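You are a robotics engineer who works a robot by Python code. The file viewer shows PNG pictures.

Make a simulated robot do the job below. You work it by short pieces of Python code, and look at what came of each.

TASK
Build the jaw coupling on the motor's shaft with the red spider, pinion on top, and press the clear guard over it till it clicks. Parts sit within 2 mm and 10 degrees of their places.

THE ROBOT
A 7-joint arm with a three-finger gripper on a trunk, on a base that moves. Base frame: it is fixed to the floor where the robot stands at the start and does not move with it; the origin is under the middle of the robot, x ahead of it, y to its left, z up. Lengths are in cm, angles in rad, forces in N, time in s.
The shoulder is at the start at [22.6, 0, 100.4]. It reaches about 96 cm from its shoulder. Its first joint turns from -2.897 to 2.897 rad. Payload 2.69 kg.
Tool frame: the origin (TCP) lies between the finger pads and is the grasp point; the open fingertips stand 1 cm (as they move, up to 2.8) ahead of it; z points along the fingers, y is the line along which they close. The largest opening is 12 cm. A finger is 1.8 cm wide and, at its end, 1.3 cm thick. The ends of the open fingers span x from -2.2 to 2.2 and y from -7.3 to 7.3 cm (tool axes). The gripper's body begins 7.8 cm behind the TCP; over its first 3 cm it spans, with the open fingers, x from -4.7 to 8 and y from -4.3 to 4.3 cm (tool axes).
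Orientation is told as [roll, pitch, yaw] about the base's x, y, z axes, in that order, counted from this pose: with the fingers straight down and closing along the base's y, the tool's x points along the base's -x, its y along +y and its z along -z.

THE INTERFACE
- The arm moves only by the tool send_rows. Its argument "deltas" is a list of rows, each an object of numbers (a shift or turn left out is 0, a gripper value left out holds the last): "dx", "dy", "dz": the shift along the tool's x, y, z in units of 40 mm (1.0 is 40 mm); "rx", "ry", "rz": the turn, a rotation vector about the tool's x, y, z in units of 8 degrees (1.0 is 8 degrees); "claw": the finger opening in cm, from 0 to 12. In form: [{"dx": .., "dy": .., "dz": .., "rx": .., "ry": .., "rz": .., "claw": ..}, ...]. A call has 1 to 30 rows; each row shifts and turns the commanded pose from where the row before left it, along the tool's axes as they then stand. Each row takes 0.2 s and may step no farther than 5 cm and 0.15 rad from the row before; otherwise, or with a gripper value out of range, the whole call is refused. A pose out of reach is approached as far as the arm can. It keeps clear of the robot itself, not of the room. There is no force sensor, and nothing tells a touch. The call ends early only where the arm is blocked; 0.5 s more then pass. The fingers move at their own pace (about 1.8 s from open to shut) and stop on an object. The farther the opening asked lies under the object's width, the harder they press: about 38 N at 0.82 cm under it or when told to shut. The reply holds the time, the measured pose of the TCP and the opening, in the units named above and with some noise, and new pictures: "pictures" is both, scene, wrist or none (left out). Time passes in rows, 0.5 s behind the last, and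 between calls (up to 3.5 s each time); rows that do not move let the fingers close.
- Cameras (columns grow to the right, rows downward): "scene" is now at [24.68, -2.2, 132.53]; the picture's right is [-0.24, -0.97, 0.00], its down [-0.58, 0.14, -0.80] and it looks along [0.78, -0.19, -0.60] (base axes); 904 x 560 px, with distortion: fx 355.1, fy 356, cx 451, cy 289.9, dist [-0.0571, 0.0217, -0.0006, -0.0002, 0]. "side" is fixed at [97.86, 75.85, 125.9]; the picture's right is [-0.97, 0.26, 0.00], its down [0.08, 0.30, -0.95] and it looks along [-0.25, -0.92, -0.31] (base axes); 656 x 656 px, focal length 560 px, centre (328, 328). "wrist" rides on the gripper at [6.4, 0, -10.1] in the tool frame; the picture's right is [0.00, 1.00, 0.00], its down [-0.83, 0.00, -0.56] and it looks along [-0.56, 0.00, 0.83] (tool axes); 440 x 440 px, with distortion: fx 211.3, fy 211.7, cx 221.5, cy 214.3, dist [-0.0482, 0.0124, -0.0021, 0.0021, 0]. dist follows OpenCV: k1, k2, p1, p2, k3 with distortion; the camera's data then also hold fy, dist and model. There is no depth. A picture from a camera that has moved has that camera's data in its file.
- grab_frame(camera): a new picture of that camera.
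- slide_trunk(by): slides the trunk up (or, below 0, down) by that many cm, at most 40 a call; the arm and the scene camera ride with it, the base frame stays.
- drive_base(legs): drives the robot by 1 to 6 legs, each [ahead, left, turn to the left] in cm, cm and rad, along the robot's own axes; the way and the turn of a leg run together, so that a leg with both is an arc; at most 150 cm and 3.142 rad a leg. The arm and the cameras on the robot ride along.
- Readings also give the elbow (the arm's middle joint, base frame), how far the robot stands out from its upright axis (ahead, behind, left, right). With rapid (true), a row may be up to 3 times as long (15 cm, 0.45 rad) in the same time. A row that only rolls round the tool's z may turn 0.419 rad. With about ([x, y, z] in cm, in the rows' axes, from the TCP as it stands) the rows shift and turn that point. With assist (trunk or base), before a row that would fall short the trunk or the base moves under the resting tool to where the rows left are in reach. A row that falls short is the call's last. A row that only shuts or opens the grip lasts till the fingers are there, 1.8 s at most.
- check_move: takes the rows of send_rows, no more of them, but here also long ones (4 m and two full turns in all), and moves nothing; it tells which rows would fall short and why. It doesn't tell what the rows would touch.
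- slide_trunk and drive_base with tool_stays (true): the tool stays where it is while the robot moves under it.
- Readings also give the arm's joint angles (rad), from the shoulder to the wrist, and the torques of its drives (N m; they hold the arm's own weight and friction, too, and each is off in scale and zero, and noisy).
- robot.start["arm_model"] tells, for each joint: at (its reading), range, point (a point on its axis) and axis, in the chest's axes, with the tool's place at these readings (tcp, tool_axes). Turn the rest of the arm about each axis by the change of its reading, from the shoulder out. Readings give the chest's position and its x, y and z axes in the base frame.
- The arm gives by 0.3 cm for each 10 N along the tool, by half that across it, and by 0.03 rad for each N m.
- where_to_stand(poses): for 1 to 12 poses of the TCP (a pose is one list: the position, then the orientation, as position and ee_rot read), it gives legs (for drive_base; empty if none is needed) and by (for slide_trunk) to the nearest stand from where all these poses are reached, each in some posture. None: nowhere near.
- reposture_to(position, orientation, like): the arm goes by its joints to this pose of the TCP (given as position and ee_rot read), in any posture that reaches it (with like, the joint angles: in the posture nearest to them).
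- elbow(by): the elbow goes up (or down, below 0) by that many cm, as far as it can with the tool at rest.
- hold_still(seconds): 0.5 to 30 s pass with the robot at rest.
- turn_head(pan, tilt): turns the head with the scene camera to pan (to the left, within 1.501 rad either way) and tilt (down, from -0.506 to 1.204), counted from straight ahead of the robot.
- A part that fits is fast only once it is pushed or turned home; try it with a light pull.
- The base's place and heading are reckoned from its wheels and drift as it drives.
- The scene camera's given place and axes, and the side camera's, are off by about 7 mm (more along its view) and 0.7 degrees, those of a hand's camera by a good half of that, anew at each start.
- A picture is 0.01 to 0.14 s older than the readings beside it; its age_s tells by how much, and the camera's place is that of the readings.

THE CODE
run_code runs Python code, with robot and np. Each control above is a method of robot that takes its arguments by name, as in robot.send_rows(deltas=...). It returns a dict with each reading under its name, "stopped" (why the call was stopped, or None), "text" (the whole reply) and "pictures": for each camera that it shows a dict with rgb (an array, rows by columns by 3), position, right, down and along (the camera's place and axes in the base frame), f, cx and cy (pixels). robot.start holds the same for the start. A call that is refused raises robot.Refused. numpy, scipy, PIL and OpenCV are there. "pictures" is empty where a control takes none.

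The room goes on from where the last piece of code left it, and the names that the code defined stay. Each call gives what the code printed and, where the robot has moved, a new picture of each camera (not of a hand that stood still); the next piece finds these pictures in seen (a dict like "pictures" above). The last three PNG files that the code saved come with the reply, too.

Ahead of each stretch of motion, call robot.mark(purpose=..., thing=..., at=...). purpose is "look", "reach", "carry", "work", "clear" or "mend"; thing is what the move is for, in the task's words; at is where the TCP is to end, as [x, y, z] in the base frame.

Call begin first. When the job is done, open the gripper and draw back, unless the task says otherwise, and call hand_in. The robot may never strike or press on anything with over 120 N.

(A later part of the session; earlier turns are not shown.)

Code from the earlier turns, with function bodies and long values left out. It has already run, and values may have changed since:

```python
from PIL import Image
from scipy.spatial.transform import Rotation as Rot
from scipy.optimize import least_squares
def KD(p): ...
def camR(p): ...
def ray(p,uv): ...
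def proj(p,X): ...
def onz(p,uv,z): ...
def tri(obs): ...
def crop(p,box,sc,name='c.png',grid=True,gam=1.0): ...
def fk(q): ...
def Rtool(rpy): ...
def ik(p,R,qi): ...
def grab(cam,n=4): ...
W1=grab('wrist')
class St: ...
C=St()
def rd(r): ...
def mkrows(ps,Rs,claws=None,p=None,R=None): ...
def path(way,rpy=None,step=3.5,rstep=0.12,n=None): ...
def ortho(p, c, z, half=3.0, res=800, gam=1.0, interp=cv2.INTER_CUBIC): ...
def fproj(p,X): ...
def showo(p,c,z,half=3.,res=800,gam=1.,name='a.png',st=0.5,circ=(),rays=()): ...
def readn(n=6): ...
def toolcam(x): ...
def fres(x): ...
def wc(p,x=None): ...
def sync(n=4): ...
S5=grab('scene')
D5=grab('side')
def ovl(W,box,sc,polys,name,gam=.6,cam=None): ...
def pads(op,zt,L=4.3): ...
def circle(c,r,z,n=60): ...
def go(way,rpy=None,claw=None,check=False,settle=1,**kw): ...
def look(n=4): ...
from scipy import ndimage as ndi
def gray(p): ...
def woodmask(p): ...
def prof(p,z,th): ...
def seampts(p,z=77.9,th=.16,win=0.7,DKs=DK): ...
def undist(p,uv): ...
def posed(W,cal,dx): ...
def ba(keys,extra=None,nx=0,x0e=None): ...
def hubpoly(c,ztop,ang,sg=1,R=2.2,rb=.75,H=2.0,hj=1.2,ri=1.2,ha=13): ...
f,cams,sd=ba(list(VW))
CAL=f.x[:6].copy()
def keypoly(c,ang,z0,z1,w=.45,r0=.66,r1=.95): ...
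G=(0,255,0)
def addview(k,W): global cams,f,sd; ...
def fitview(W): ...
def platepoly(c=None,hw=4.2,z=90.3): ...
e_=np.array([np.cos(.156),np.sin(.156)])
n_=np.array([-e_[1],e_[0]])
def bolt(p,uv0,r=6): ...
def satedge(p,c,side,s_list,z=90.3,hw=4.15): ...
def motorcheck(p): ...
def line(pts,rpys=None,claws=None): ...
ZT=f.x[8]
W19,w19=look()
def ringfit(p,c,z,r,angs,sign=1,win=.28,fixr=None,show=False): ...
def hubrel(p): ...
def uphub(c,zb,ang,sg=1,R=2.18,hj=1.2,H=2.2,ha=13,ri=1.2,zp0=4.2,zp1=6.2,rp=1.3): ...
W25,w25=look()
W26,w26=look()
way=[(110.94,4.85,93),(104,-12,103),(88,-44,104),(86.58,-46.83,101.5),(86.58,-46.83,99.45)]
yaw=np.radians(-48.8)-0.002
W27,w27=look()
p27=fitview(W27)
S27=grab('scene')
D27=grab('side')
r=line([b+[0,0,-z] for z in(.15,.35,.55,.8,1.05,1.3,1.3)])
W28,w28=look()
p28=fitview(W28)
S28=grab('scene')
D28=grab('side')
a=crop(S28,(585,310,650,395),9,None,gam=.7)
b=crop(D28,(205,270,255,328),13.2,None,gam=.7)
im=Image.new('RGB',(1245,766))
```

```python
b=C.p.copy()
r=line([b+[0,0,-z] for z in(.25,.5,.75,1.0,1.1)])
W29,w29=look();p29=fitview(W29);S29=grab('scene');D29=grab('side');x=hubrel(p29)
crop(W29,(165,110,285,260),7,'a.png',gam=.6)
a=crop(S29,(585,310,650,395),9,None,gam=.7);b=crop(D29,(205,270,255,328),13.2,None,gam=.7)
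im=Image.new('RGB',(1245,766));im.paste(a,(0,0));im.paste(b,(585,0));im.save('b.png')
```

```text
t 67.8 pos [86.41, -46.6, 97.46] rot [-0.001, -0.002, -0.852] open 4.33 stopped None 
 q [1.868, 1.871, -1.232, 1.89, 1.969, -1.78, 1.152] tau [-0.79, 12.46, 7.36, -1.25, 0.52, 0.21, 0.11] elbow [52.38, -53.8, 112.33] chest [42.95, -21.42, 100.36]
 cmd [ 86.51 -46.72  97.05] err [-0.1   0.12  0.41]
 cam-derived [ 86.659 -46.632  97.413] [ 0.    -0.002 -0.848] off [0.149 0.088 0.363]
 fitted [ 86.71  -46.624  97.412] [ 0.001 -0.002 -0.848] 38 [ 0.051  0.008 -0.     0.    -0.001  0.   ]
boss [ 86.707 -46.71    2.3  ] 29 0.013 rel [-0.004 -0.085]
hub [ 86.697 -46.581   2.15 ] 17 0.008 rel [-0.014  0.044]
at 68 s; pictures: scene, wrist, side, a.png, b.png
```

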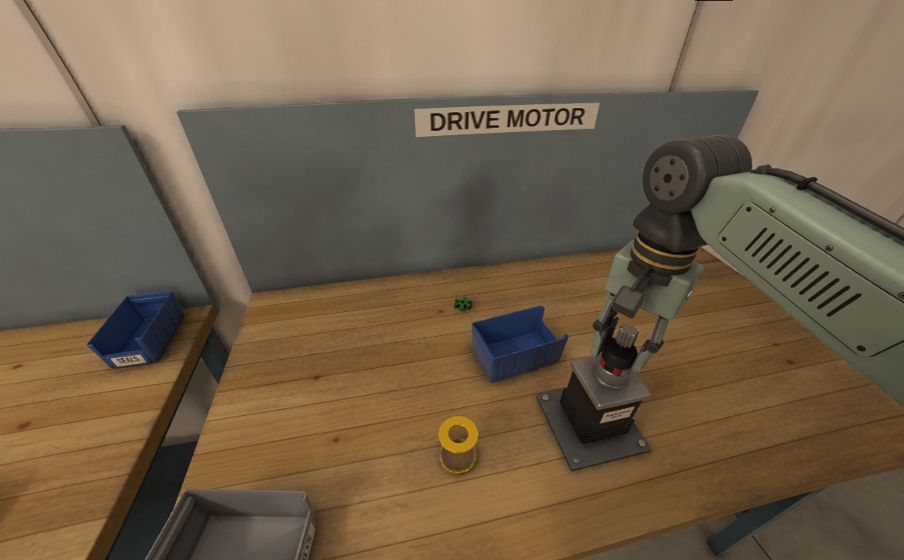

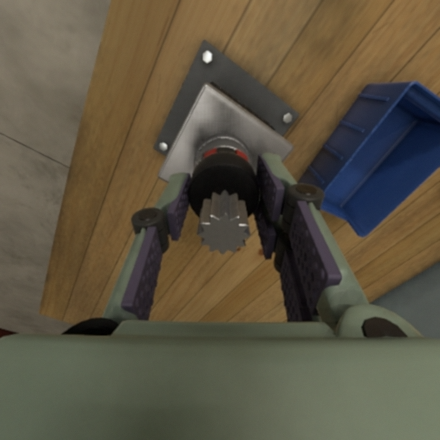

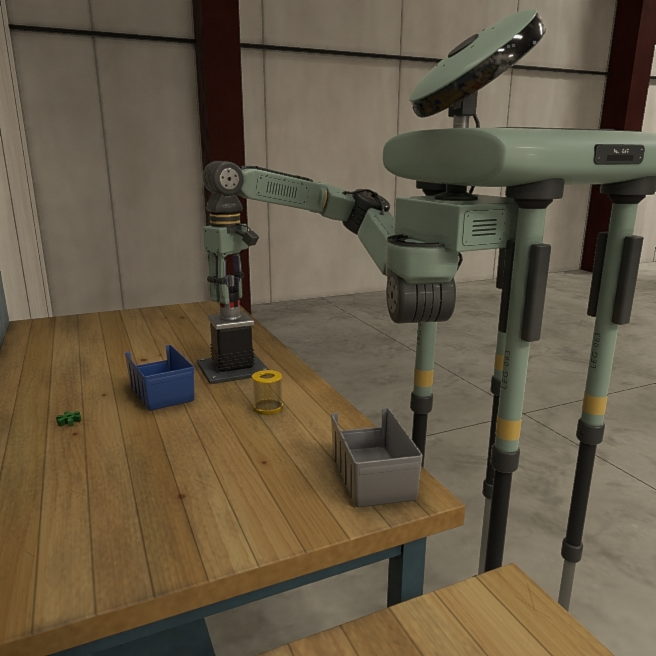

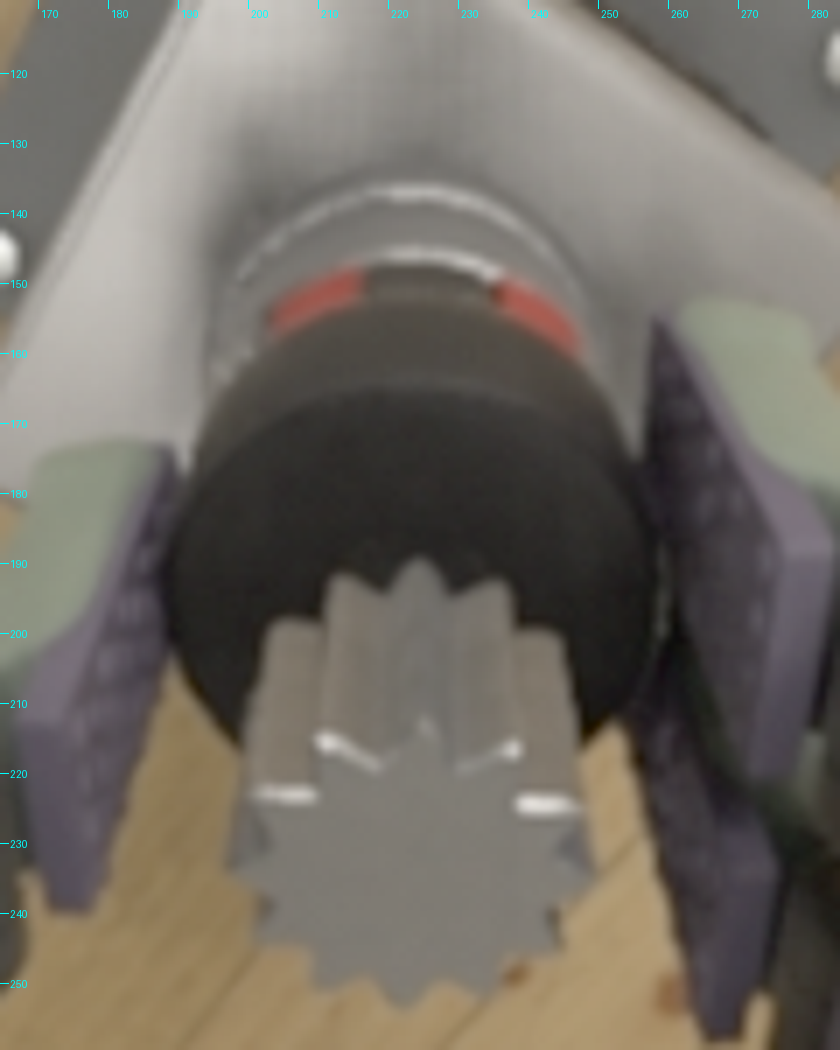

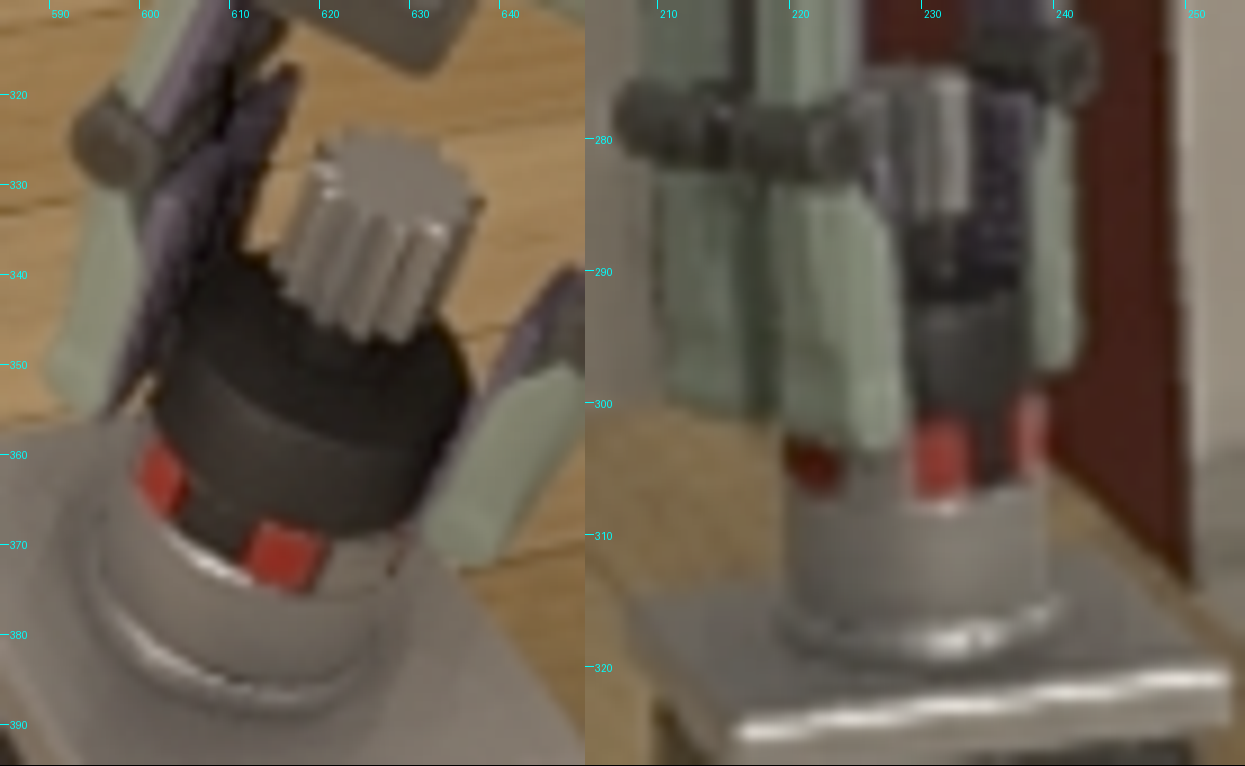

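```python
AX0=np.array([86.66,-46.55])
cor=lambda i,j,hw,z: np.r_[AX0+hw*(i*e_+j*n_),z]
def calib(p,obs,seams=True):
    def mk(x):
        q=dict(p);R=Rot.from_rotvec(x[3:]).as_matrix()@camR(p);q['position']=np.array(p['position'])+x[:3];q['right'],q['down'],q['along']=R.T;return q
    X=np.array([o[0] for o in obs],float);U=np.array([o[1] for o in obs],float)
    g=least_squares(lambda x:np.r_[(fproj(mk(x),X)-U).ravel()/.5,x[:3]/.7,x[3:]/.012],np.zeros(6));print(g.x,g.fun[:-6]*.5);return mk(g.x)
Sc=calib(S5,[((104.17,-21.3,79.05),(437.6,350)),((111.03,5.15,84.4),(309.3,311.6)),((99.72,4.35,79.95),(303.1,369.4)),
  (cor(-1,-1,4.15,90.3),(650,394.3)),(cor(1,-1,4.15,90.3),(617.7,351.6)),(cor(-1,1,4.1,90.3),(598.8,405.2)),
  ((91.5,-39.92,79),bolt(S5,(545,398),4)),((80.05,-41.75,79),bolt(S5,(576,460),4)),((81.85,-53.2,79),bolt(S5,(641.5,443),4))])
Dc=calib(D5,[((104.17,-21.3,79.05),(150.3,421.4)),((111.03,5.15,84.4),(87.5,478.3)),((99.72,4.35,79.95),(176.4,491.8)),
  (cor(-1,1,4.15,90.3),(253,320.5)),(cor(1,1,4.15,90.3),(216,324.5)),((91.5,-39.92,79),(213.5,376.5)),((*AX0,92.8),(229.7,306.3))])
crop(S5,(430,408,490,482),11,'a.png',gam=.8)
crop(D5,(242,362,294,422),14,'b.png',gam=.8)
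a=crop(W1,(28,108,100,168),10,None,gam=.7);b=crop(W19,(370,0,440,60),10,None,gam=.7)
im=Image.new('RGB',(1420,600));im.paste(a,(0,0));im.paste(b,(720,0));im.save('c.png')
```

```text
[-0.711 -0.115 -0.205  0.005  0.011 -0.002] [ 0.333 -0.373 -0.672  0.622  0.33  -0.349  0.514 -0.166  0.258  0.175 -0.312  0.046 -0.299  0.596  0.013 -0.867 -0.223  0.469]
[-0.534  0.577  0.373 -0.003  0.008 -0.001] [-0.013 -0.571 -0.437  0.296  0.563 -0.13   0.129 -0.263  0.213  0.018 -0.265  0.159 -0.141  0.467]
at 68 s; pictures: a.png, b.png, c.png
```

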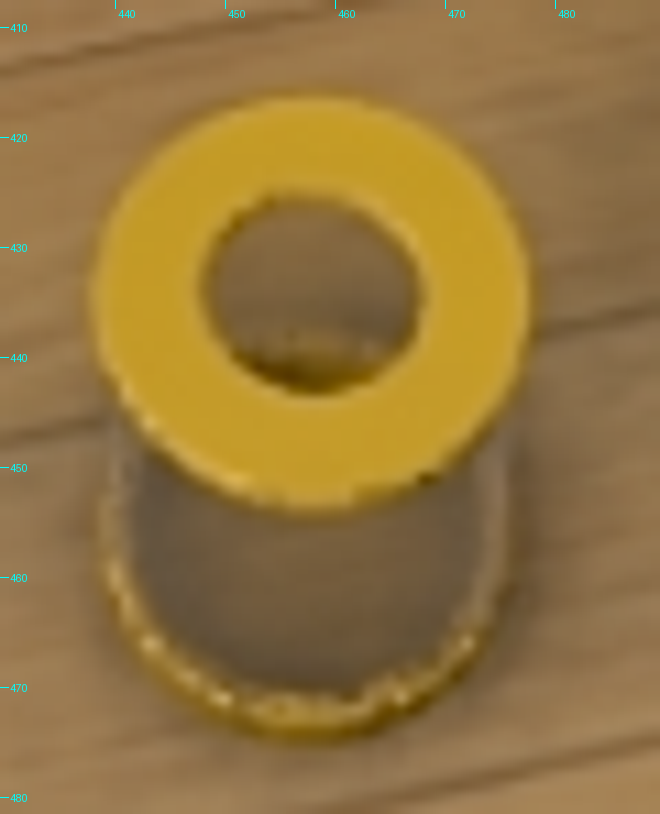

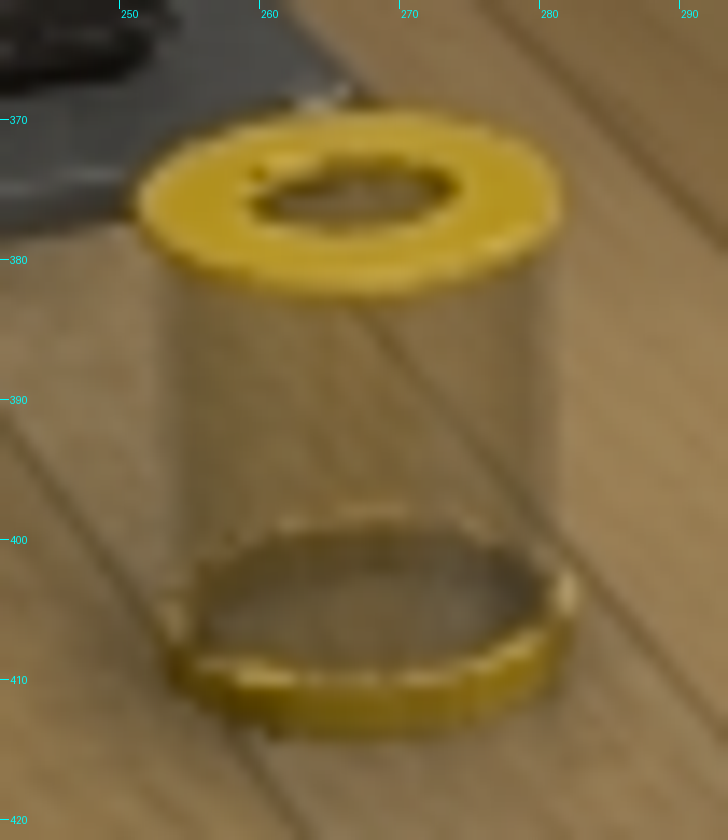

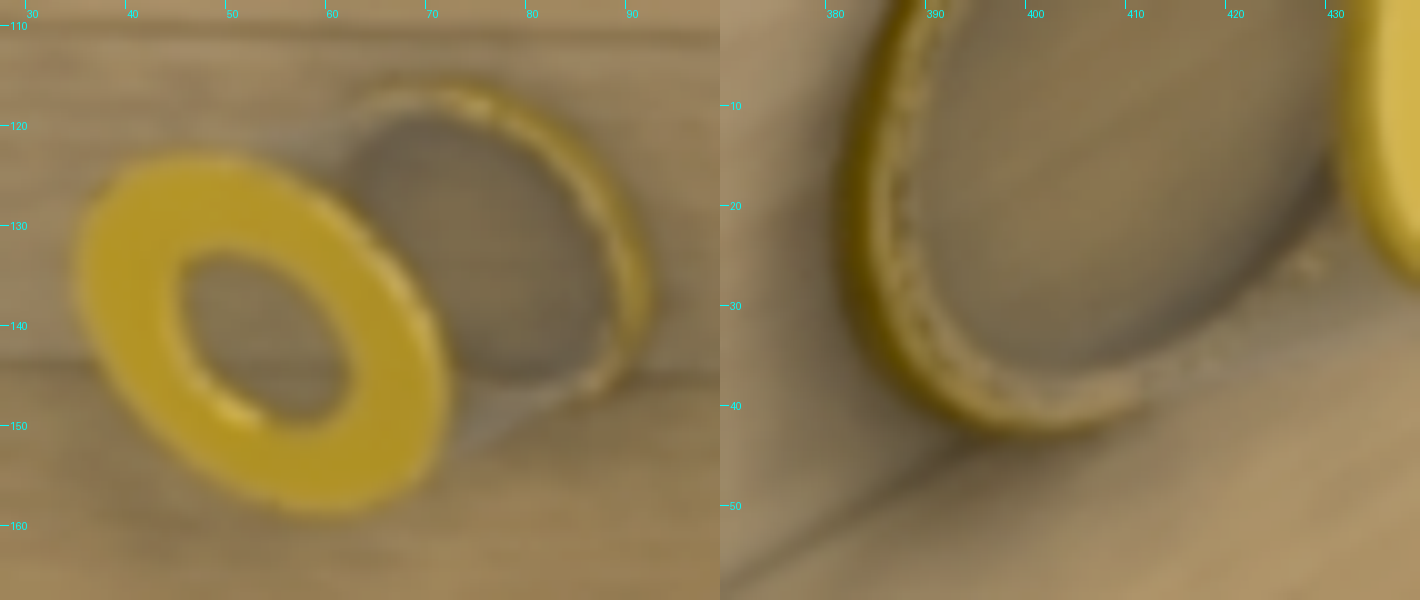

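```python
X,e=tri([(Sc,(458,434.3)),(Dc,(266.7,375.2)),(cams['1'],(53.7,141))]);print(X,e)
def guard(c,zb,H=6.9,Ro=2.9,Rt=2.7,rh=1.5,hf=.7,sg=1):
    Y=(0,255,255);return [(circle(c,Ro,zb+sg*H),G),(circle(c,rh,zb+sg*H),G),(circle(c,Ro,zb),Y),(circle(c,Ro,zb+sg*hf),Y),(circle(c,2.4,zb+sg*hf),(255,0,255))]
GC=X[:2];H=X[2]-ZT;print(H)
a=ovl(S5,(430,408,490,482),10,guard(GC,ZT,H),None,cam=Sc,gam=.8);b=ovl(D5,(242,362,294,422),12.3,guard(GC,ZT,H),None,cam=Dc,gam=.8)
im=Image.new('RGB',(1240,740));im.paste(a,(0,0));im.paste(b,(600,0));im.save('a.png')
```

```text
[ 82.13  -23.742  84.775] [0.04, 0.07, 0.09]
6.961618321014882
at 68 s; pictures: a.png
```

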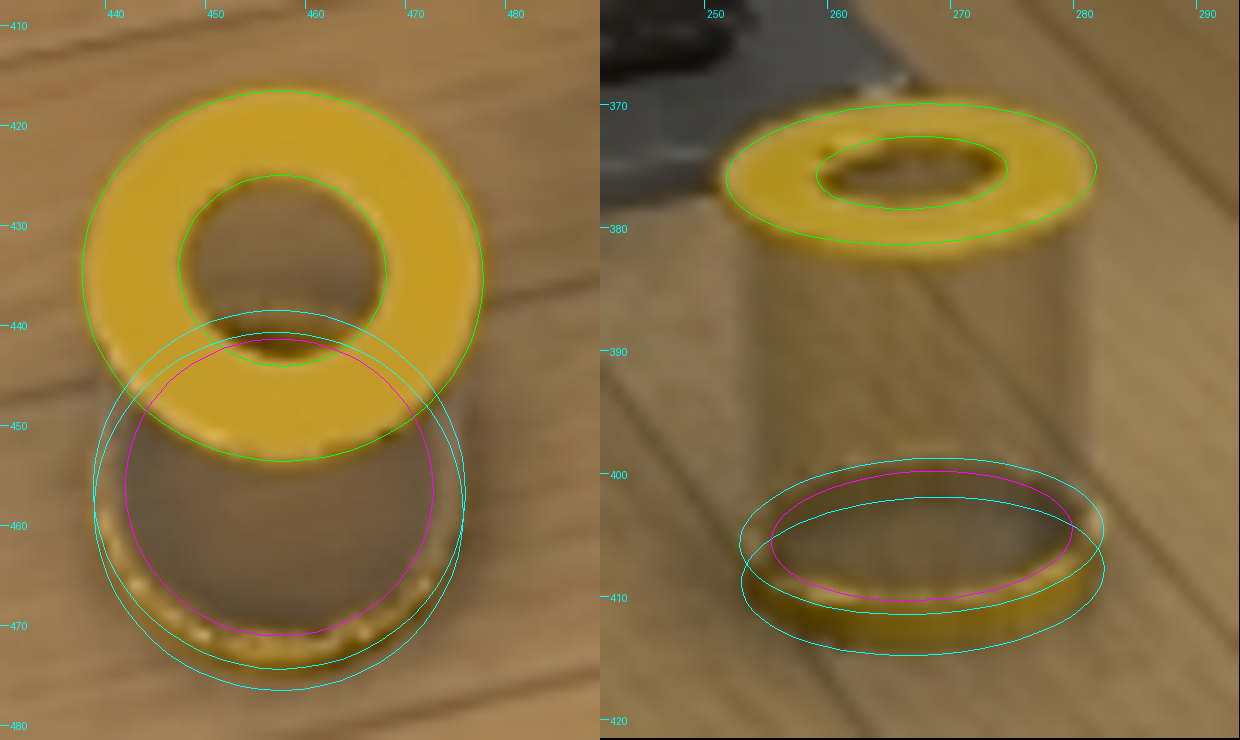

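```python
robot.mark(purpose="clear",thing="pinion hub",at=[86.65,-46.6,103])
yaw=np.radians(-48.8)-0.002
b=C.p.copy()
r=line([b+[0,0,.45],b+[0,0,.5],b+[0,0,.55]],claws=[7.6,None,None])
W30,w30=look()
robot.mark(purpose="reach",thing="clear guard",at=[82.13,-23.74,88.5])
way=[(86.5,-46.72,107),(82.03,-24.0,103),(82.03,-24.0,88.6)]
go(way+[(82.03,-24.0,82.4)],[0,0,yaw],check=True)
print(np.array(path(way)[0])[:8])
r=go(way,[0,0,yaw])
W31,w31=look();p31=fitview(W31);S31=grab('scene');D31=grab('side')
ovl(W31,(160,110,290,250),7,guard(GC,ZT,H),'a.png',cam=p31,gam=.7)
a=crop(S31,(585,310,650,395),9,None,gam=.7);b=crop(D31,(205,270,255,328),13.2,None,gam=.7)
im=Image.new('RGB',(1245,766));im.paste(a,(0,0));im.paste(b,(585,0));im.save('b.png')
```

```text
t 68.6 pos [86.61, -46.5, 97.47] rot [-0.001, -0.002, -0.852] open 7.57 stopped None 
 q [1.868, 1.871, -1.229, 1.89, 1.97, -1.782, 1.155] tau [-0.15, 15.11, 10.17, -3.3, 0.07, -0.03, 0.06] elbow [52.38, -53.8, 112.33] chest [42.99, -21.41, 100.32]
 cmd [ 86.51 -46.72  97.6 ] err [ 0.1   0.22 -0.13]
 cam-derived [ 86.777 -46.507  97.499] [-0.    -0.001 -0.848] off [ 0.267  0.213 -0.101]
18 every row is in reach
[[ 86.508 -46.72   99.234]
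 [ 86.497 -46.673 101.342]
 [ 86.386 -46.126 103.766]
 [ 85.945 -43.893 105.322]
 [ 85.35  -40.874 105.601]
 [ 84.719 -37.667 105.354]
 [ 84.073 -34.384 104.817]
 [ 83.433 -31.133 103.949]]
t 72.0 pos [82.24, -23.84, 88.34] rot [-0.002, -0.002, -0.852] open 7.57 stopped None 
 q [1.602, 1.82, -1.26, 2.424, 1.967, -1.581, 1.899] tau [0.47, 11.39, 8.59, -3.02, 0.01, 0.09, 0.08] elbow [61.69, -53.26, 110.1] chest [43.07, -21.32, 100.39]
 cmd [ 82.03 -24.    88.6 ] err [ 0.21  0.16 -0.26]
 cam-derived [ 82.398 -23.845  88.681] [-0.002 -0.    -0.849] off [0.368 0.155 0.081]
 fitted [ 82.311 -23.859  88.596] [-0.003 -0.    -0.847] 64 [-0.087 -0.014 -0.085 -0.001  0.     0.002]
at 72 s; pictures: scene, wrist, side, a.png, b.png
```

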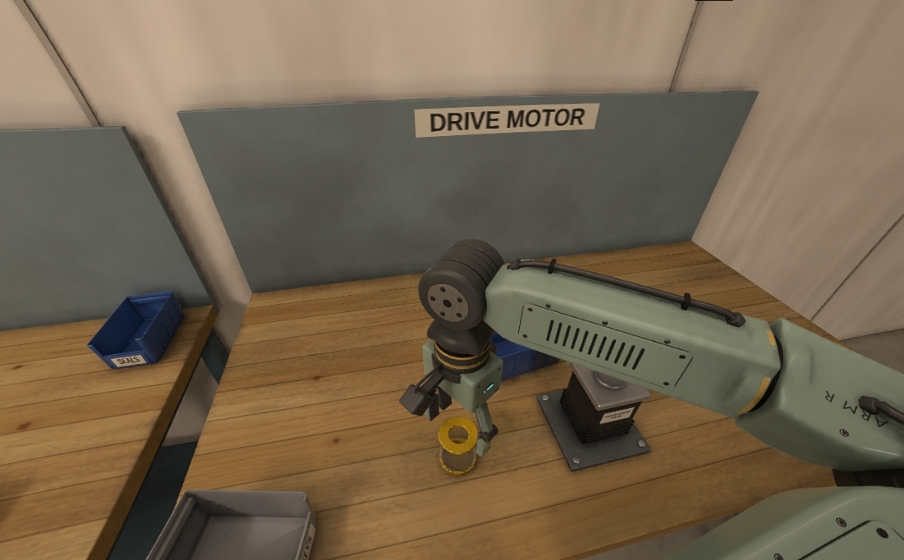

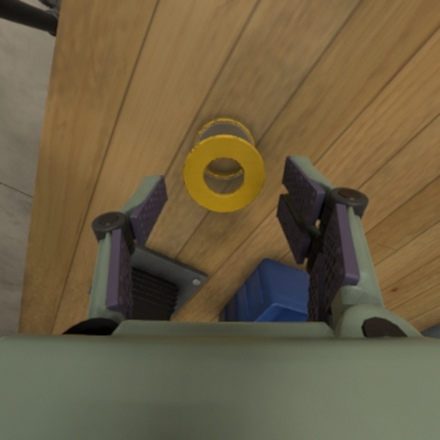

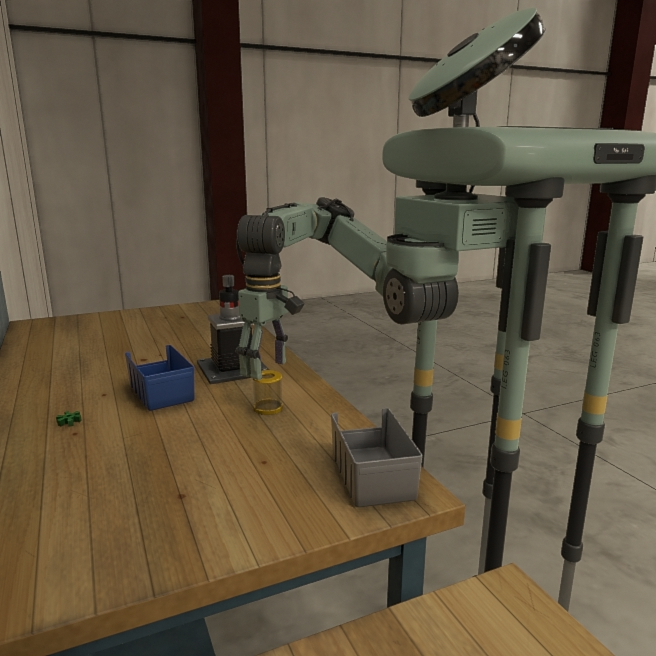

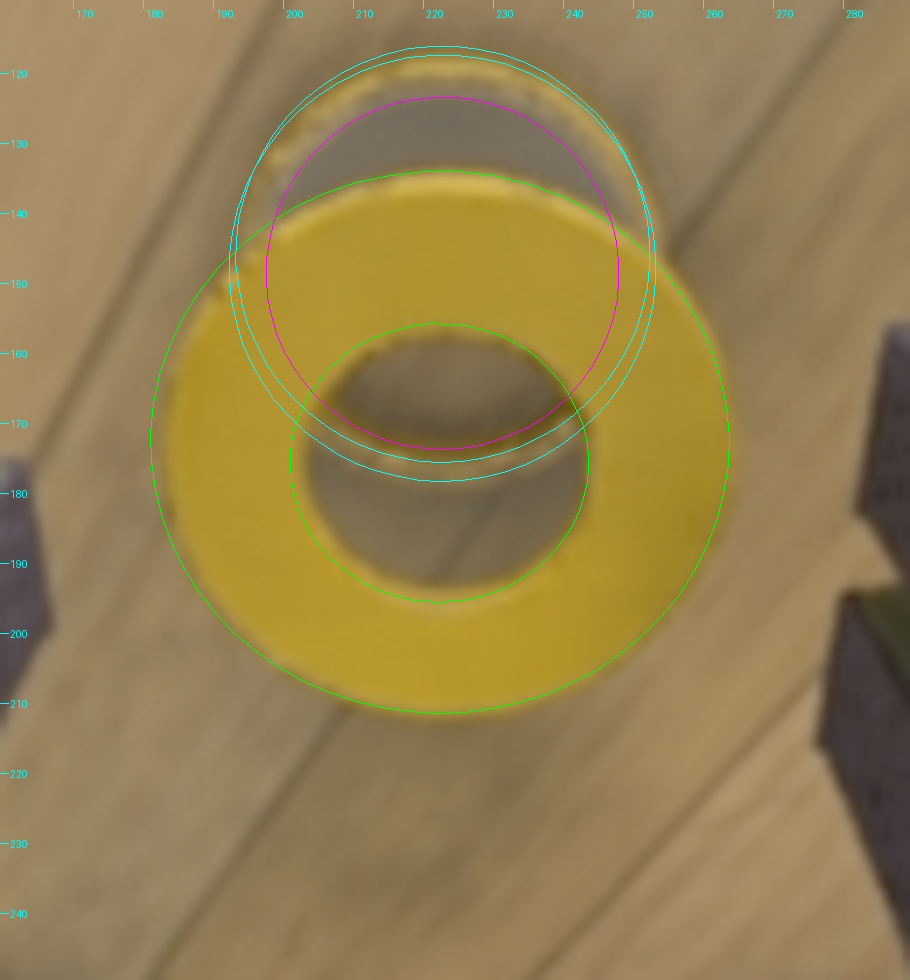

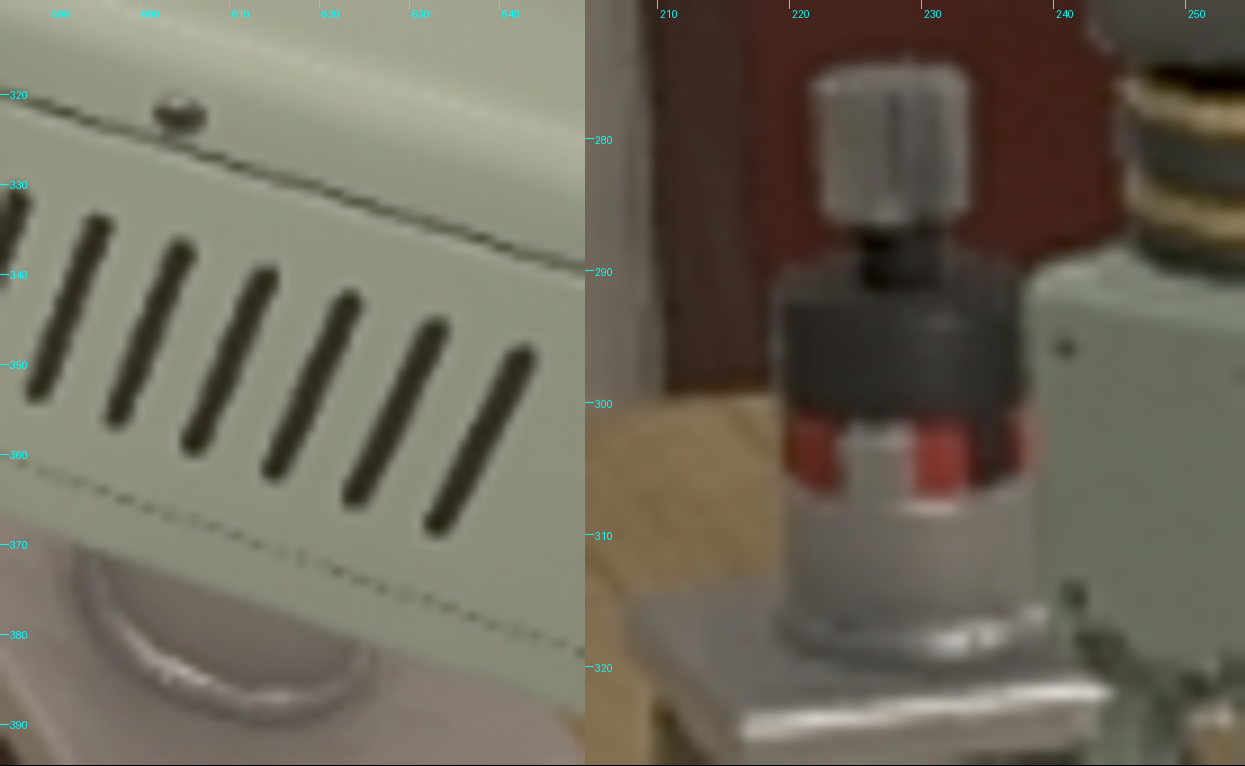

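```python
robot.mark(purpose="reach",thing="clear guard",at=[82.2,-23.67,82.4])
r=go([C.p+[-.08,.19,-2],C.p+[-.08,.19,-6.1]],step=2,settle=0)
r=robot.send_rows(deltas=[dict(claw=0),{}]);rd(r)
W32,w32=look();p32=fitview(W32);D32=grab('side')
a=crop(W32,(140,120,305,290),5,None,gam=.65);b=crop(D32,(235,350,305,425),11.3,None,gam=.7)
im=Image.new('RGB',(1620,850));im.paste(a,(0,0));im.paste(b,(825,0));im.save('c.png')
```

```text
t 73.2 pos [82.2, -23.55, 82.27] rot [-0.002, -0.002, -0.852] open 7.57 stopped None 
 q [1.587, 1.768, -1.443, 2.482, 1.791, -1.494, 1.936] tau [0.27, 11.67, 8.52, -1.51, 0.06, 0.1, -0.02] elbow [62.36, -53.78, 107.84] chest [43.14, -21.41, 100.18]
 cmd [ 81.95 -23.81  82.5 ] err [ 0.25  0.26 -0.23]
t 74.6 pos [82.19, -23.55, 82.3] rot [-0.001, -0.002, -0.852] open 5.53 stopped None 
 q [1.587, 1.766, -1.442, 2.482, 1.791, -1.496, 1.936] tau [-0.14, 11.76, 7.99, -1.61, 0.03, 0.05, 0.05] elbow [62.3, -53.81, 107.99] chest [43.13, -21.4, 100.18]
 cam-derived [ 82.114 -23.501  82.435] [-0.    -0.001 -0.847] off [ 0.164  0.309 -0.065]
 fitted [ 82.16  -23.494  82.345] [-0.001 -0.001 -0.847] 37 [ 0.046  0.007 -0.09  -0.     0.     0.   ]
at 75 s; pictures: scene, wrist, side, c.png
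```

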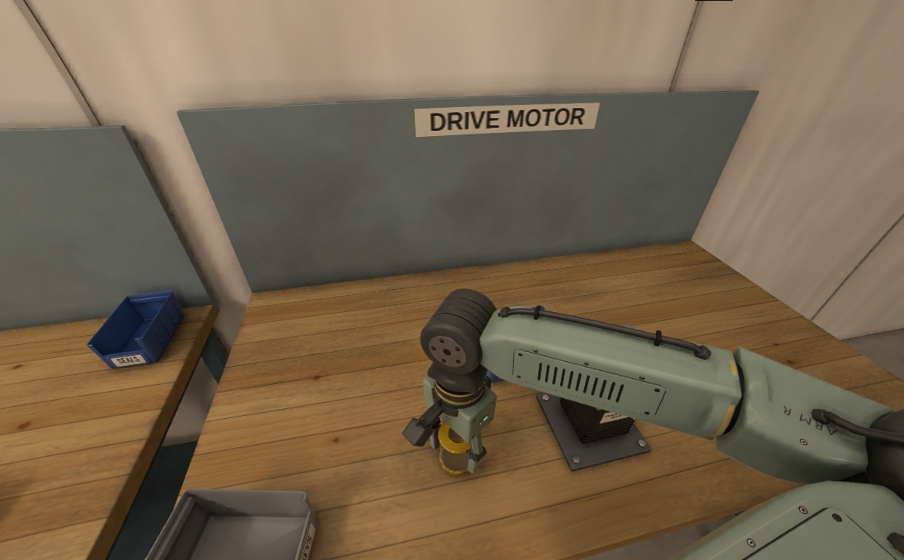

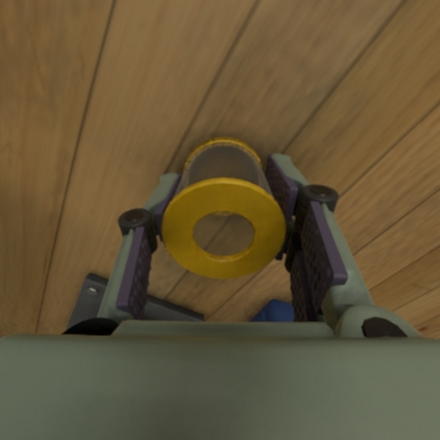

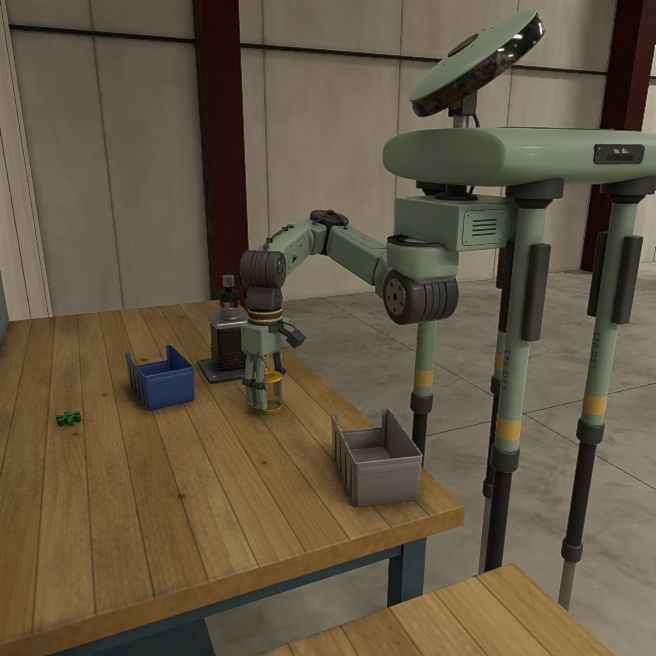

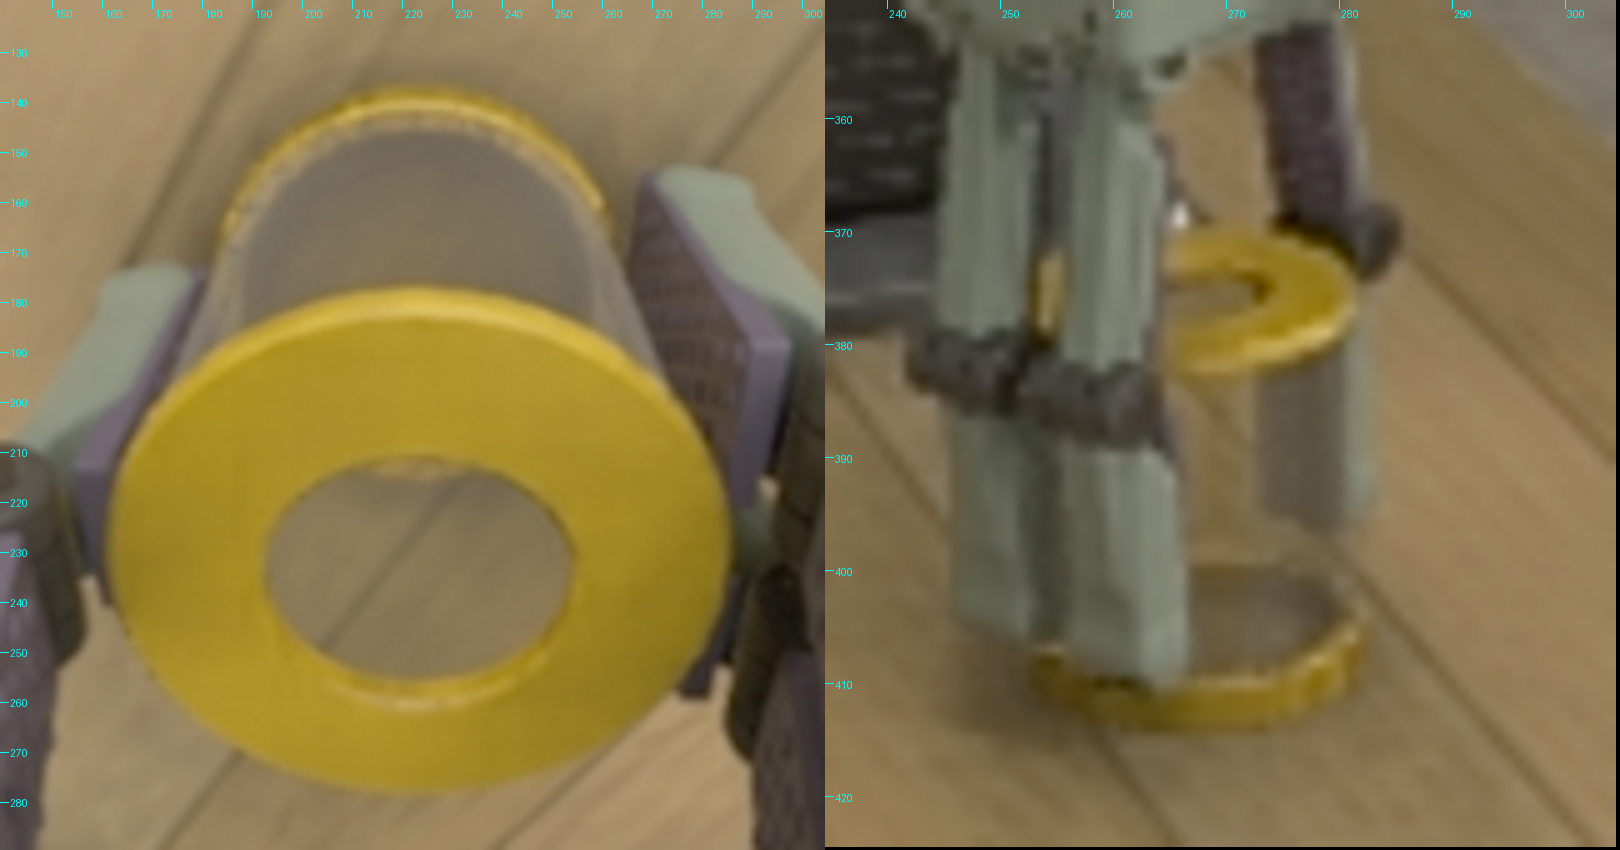

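```python
robot.mark(purpose="carry",thing="clear guard over the coupling",at=[82.2,-23.6,85.3])
r=go([C.p+[0,0,3]],n=4,settle=0)
W33,w33=look()
tc=toolcam(CAL)
def edgefit(p,c,z,r,angs,chan,win=.3,fixr=None):
    c=np.array(c[:2],float);g=ndi.gaussian_filter(chan,.4)
    for it in range(3):
        pts=[];dd=np.linspace(-win,win,41)
        for a in np.radians(angs):
            aa=a+np.linspace(-.03,.03,3);X=np.stack([c[0]+(r+dd)[:,None]*np.cos(aa),c[1]+(r+dd)[:,None]*np.sin(aa),np.full((41,3),z)],-1).reshape(-1,3)
            I=ndi.map_coordinates(g,fproj(p,X).T[::-1],order=3).reshape(41,3).mean(1);I=-np.gradient(I);i=I.argmax()
            if i<3 or i>37: continue
            k=np.polyfit(dd[i-2:i+3],I[i-2:i+3],2);x=np.clip(-k[1]/2/k[0],-win,win);pts.append(c+(r+x)*np.array([np.cos(a),np.sin(a)]))
        pts=np.array(pts)
        g_=least_squares(lambda x:np.r_[np.linalg.norm(pts-x[:2],axis=1)-x[2],(x[2]-fixr)*30 if fixr else 0],np.r_[c,r],loss='soft_l1',f_scale=.02);c=g_.x[:2];r=g_.x[2]
    return g_.x,len(pts),round(float(np.median(np.abs(g_.fun))),3)
def yel(W): c=W['rgb'].astype(float);return (c[...,0]+c[...,1])/2-1.5*c[...,2]
def guardin(W):
    print(' lid',edgefit(tc,(0,0),-2.3,2.88,np.arange(0,360,8),yel(W)))
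    print(' hole',edgefit(tc,(0,0),-2.3,1.4,np.r_[30:330:8],-yel(W)))
    print(' foot',edgefit(tc,(0,0),4.4,2.87,np.arange(-65,66,5),yel(W),win=.25),edgefit(tc,(0,0),4.4,2.87,np.arange(-65,66,5),yel(W),win=.25,fixr=2.87))
guardin(W32);guardin(W33)
print('free',edgefit(p31,GC,ZT+6.85,2.88,np.arange(0,360,8),yel(W31)),edgefit(p31,GC,ZT+.1,2.87,131+np.arange(-65,66,5),yel(W31),win=.25,fixr=2.87))
way=[(81.95,-23.81,103),(84,-35,109),(86.55,-46.8,108.5),(86.55,-46.8,105.4)]
go(way,[0,0,yaw],check=True,step=3);print(np.array(path(way,step=3)[0]))
```

```text
t 75.8 pos [82.04, -23.65, 85.43] rot [-0.001, -0.002, -0.852] open 5.53 stopped None 
 q [1.602, 1.805, -1.34, 2.459, 1.894, -1.531, 1.915] tau [0.02, 11.06, 8.12, -2.8, 0.08, 0.0, 0.03] elbow [61.71, -53.36, 109.42] chest [42.99, -21.44, 100.2]
 cmd [ 81.95 -23.81  85.5 ] err [ 0.09  0.16 -0.07]
 cam-derived [ 82.058 -23.665  85.609] [-0.002 -0.001 -0.847] off [0.108 0.145 0.109]
 lid (array([-0.15 ,  0.007,  2.94 ]), 45, 0.021)
 hole (array([-0.055,  0.014,  1.4  ]), 38, 0.025)
 foot (array([-0.306,  0.014,  3.069]), 27, 0.01) (array([-0.079,  0.014,  2.87 ]), 27, 0.016)
 lid (array([-0.152,  0.006,  2.939]), 45, 0.022)
 hole (array([-0.054,  0.01 ,  1.402]), 38, 0.021)
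 foot (array([-0.236,  0.019,  3.02 ]), 27, 0.012) (array([-0.062,  0.02 ,  2.87 ]), 27, 0.014)
free (array([ 82.235, -23.731,   2.91 ]), 45, 0.02) (array([ 82.18 , -23.674,   2.87 ]), 27, 0.025)
19 every row is in reach
[[ 81.95  -23.81   86.88 ]
 [ 81.95  -23.81   88.613]
 [ 81.95  -23.81   90.654]
 [ 81.956 -23.84   92.959]
 [ 81.973 -23.935  95.482]
 [ 82.026 -24.226  98.166]
 [ 82.155 -24.928 100.903]
 [ 82.415 -26.347 103.43 ]
 [ 82.805 -28.475 105.441]
 [ 83.282 -31.056 106.813]
 [ 83.799 -33.746 107.825]
 [ 84.34  -36.45  108.469]
 [ 84.886 -39.079 108.752]
 [ 85.415 -41.547 108.718]
 [ 85.899 -43.789 108.503]
 [ 86.318 -45.724 108.029]
 [ 86.542 -46.762 106.778]
 [ 86.55  -46.8   105.4  ]]
at 76 s; pictures: scene, wrist, side
```

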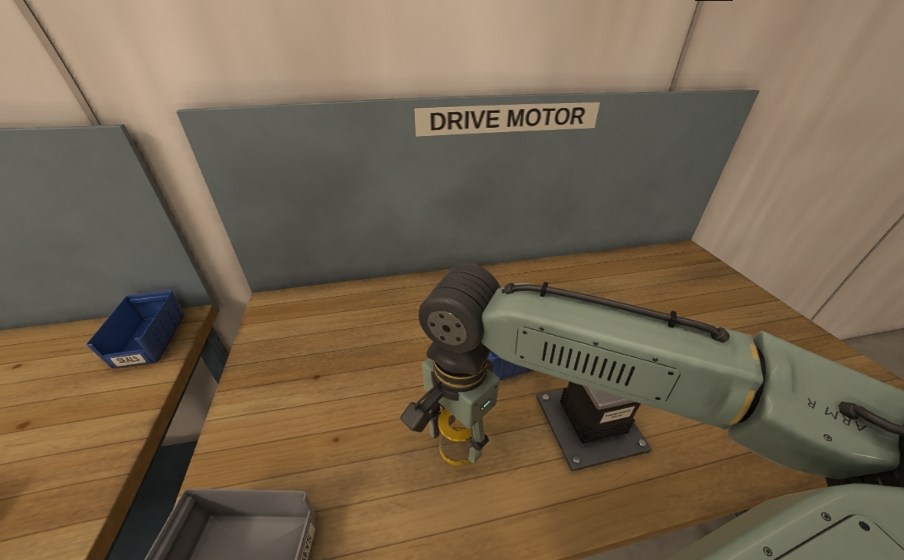

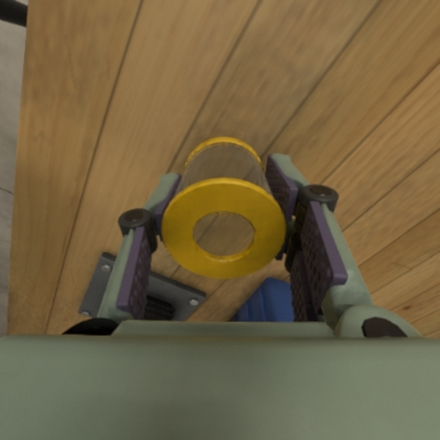

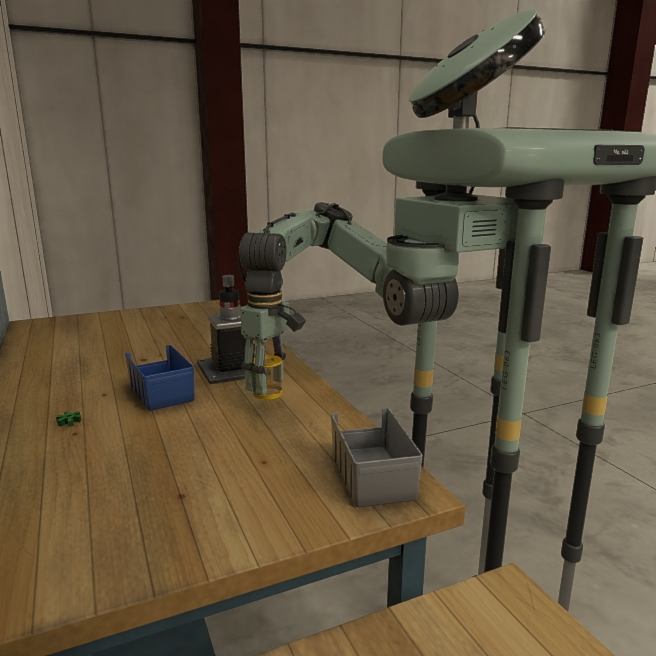

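```python
robot.mark(purpose="carry",thing="clear guard over the coupling",at=[86.63,-46.53,102])
tx,ty=86.52,-46.72
way=[(81.95,-23.81,103),(84,-35,109),(tx,ty,108.7),(tx,ty,106.3),(tx,ty,102.1)]
ps,Rs=path(way,[0,0,yaw],step=2.8);print(np.array(ps)[-8:])
r=go(way,[0,0,yaw],step=2.8,settle=2)
W34,w34=look();p34=fitview(W34);S34=grab('scene');D34=grab('side');guardin(W34)
crop(W34,(150,95,300,285),6,'a.png',gam=.6)
a=crop(S34,(580,285,670,395),7,None,gam=.7);b=crop(D34,(200,255,260,328),10.5,None,gam=.7)
im=Image.new('RGB',(1260,770));im.paste(a,(0,0));im.paste(b,(630,0));im.save('b.png')
motorcheck(p34)
```

```text
[[ 84.852 -38.941 108.816]
 [ 85.378 -41.408 108.833]
 [ 85.879 -43.738 108.679]
 [ 86.337 -45.869 108.262]
 [ 86.52  -46.72  106.707]
 [ 86.52  -46.72  104.905]
 [ 86.52  -46.72  103.36 ]
 [ 86.52  -46.72  102.1  ]]
t 80.5 pos [86.67, -46.42, 101.89] rot [-0.001, -0.002, -0.852] open 5.53 stopped None 
 q [1.836, 1.895, -1.148, 1.815, 2.005, -1.874, 1.154] tau [-0.01, 15.76, 10.08, -3.54, 0.15, -0.04, 0.05] elbow [53.32, -53.37, 113.19] chest [43.06, -21.29, 100.44]
 cmd [ 86.52 -46.72 102.1 ] err [ 0.15  0.3  -0.21]
 cam-derived [ 86.697 -46.353 102.036] [ 0.    -0.001 -0.846] off [ 0.177  0.367 -0.064]
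 fitted [ 86.776 -46.34  101.949] [ 0.001 -0.002 -0.846] 62 [ 0.079  0.012 -0.087 -0.    -0.001 -0.   ]
 lid (array([-0.156,  0.012,  2.94 ]), 45, 0.02)
 hole (array([-0.049,  0.014,  1.399]), 38, 0.022)
 foot (array([-0.119,  0.02 ,  2.921]), 27, 0.017) (array([-0.054,  0.014,  2.87 ]), 27, 0.023)
[ 86.776 -46.34  101.949]
   0 [4.047 4.053 4.044]
   1 [4.242 4.262 4.324 4.321 4.307 4.331]
   2 [4.207 4.225 4.245 4.241 4.25  4.245]
   3 [4.035 4.035 4.036]
   bolt [ 91.478 -39.887  79.   ]
   bolt [ 80.048 -41.741  79.   ]
   bolt [ 81.812 -53.201  79.   ]
at 81 s; pictures: scene, wrist, side, a.png, b.png
```

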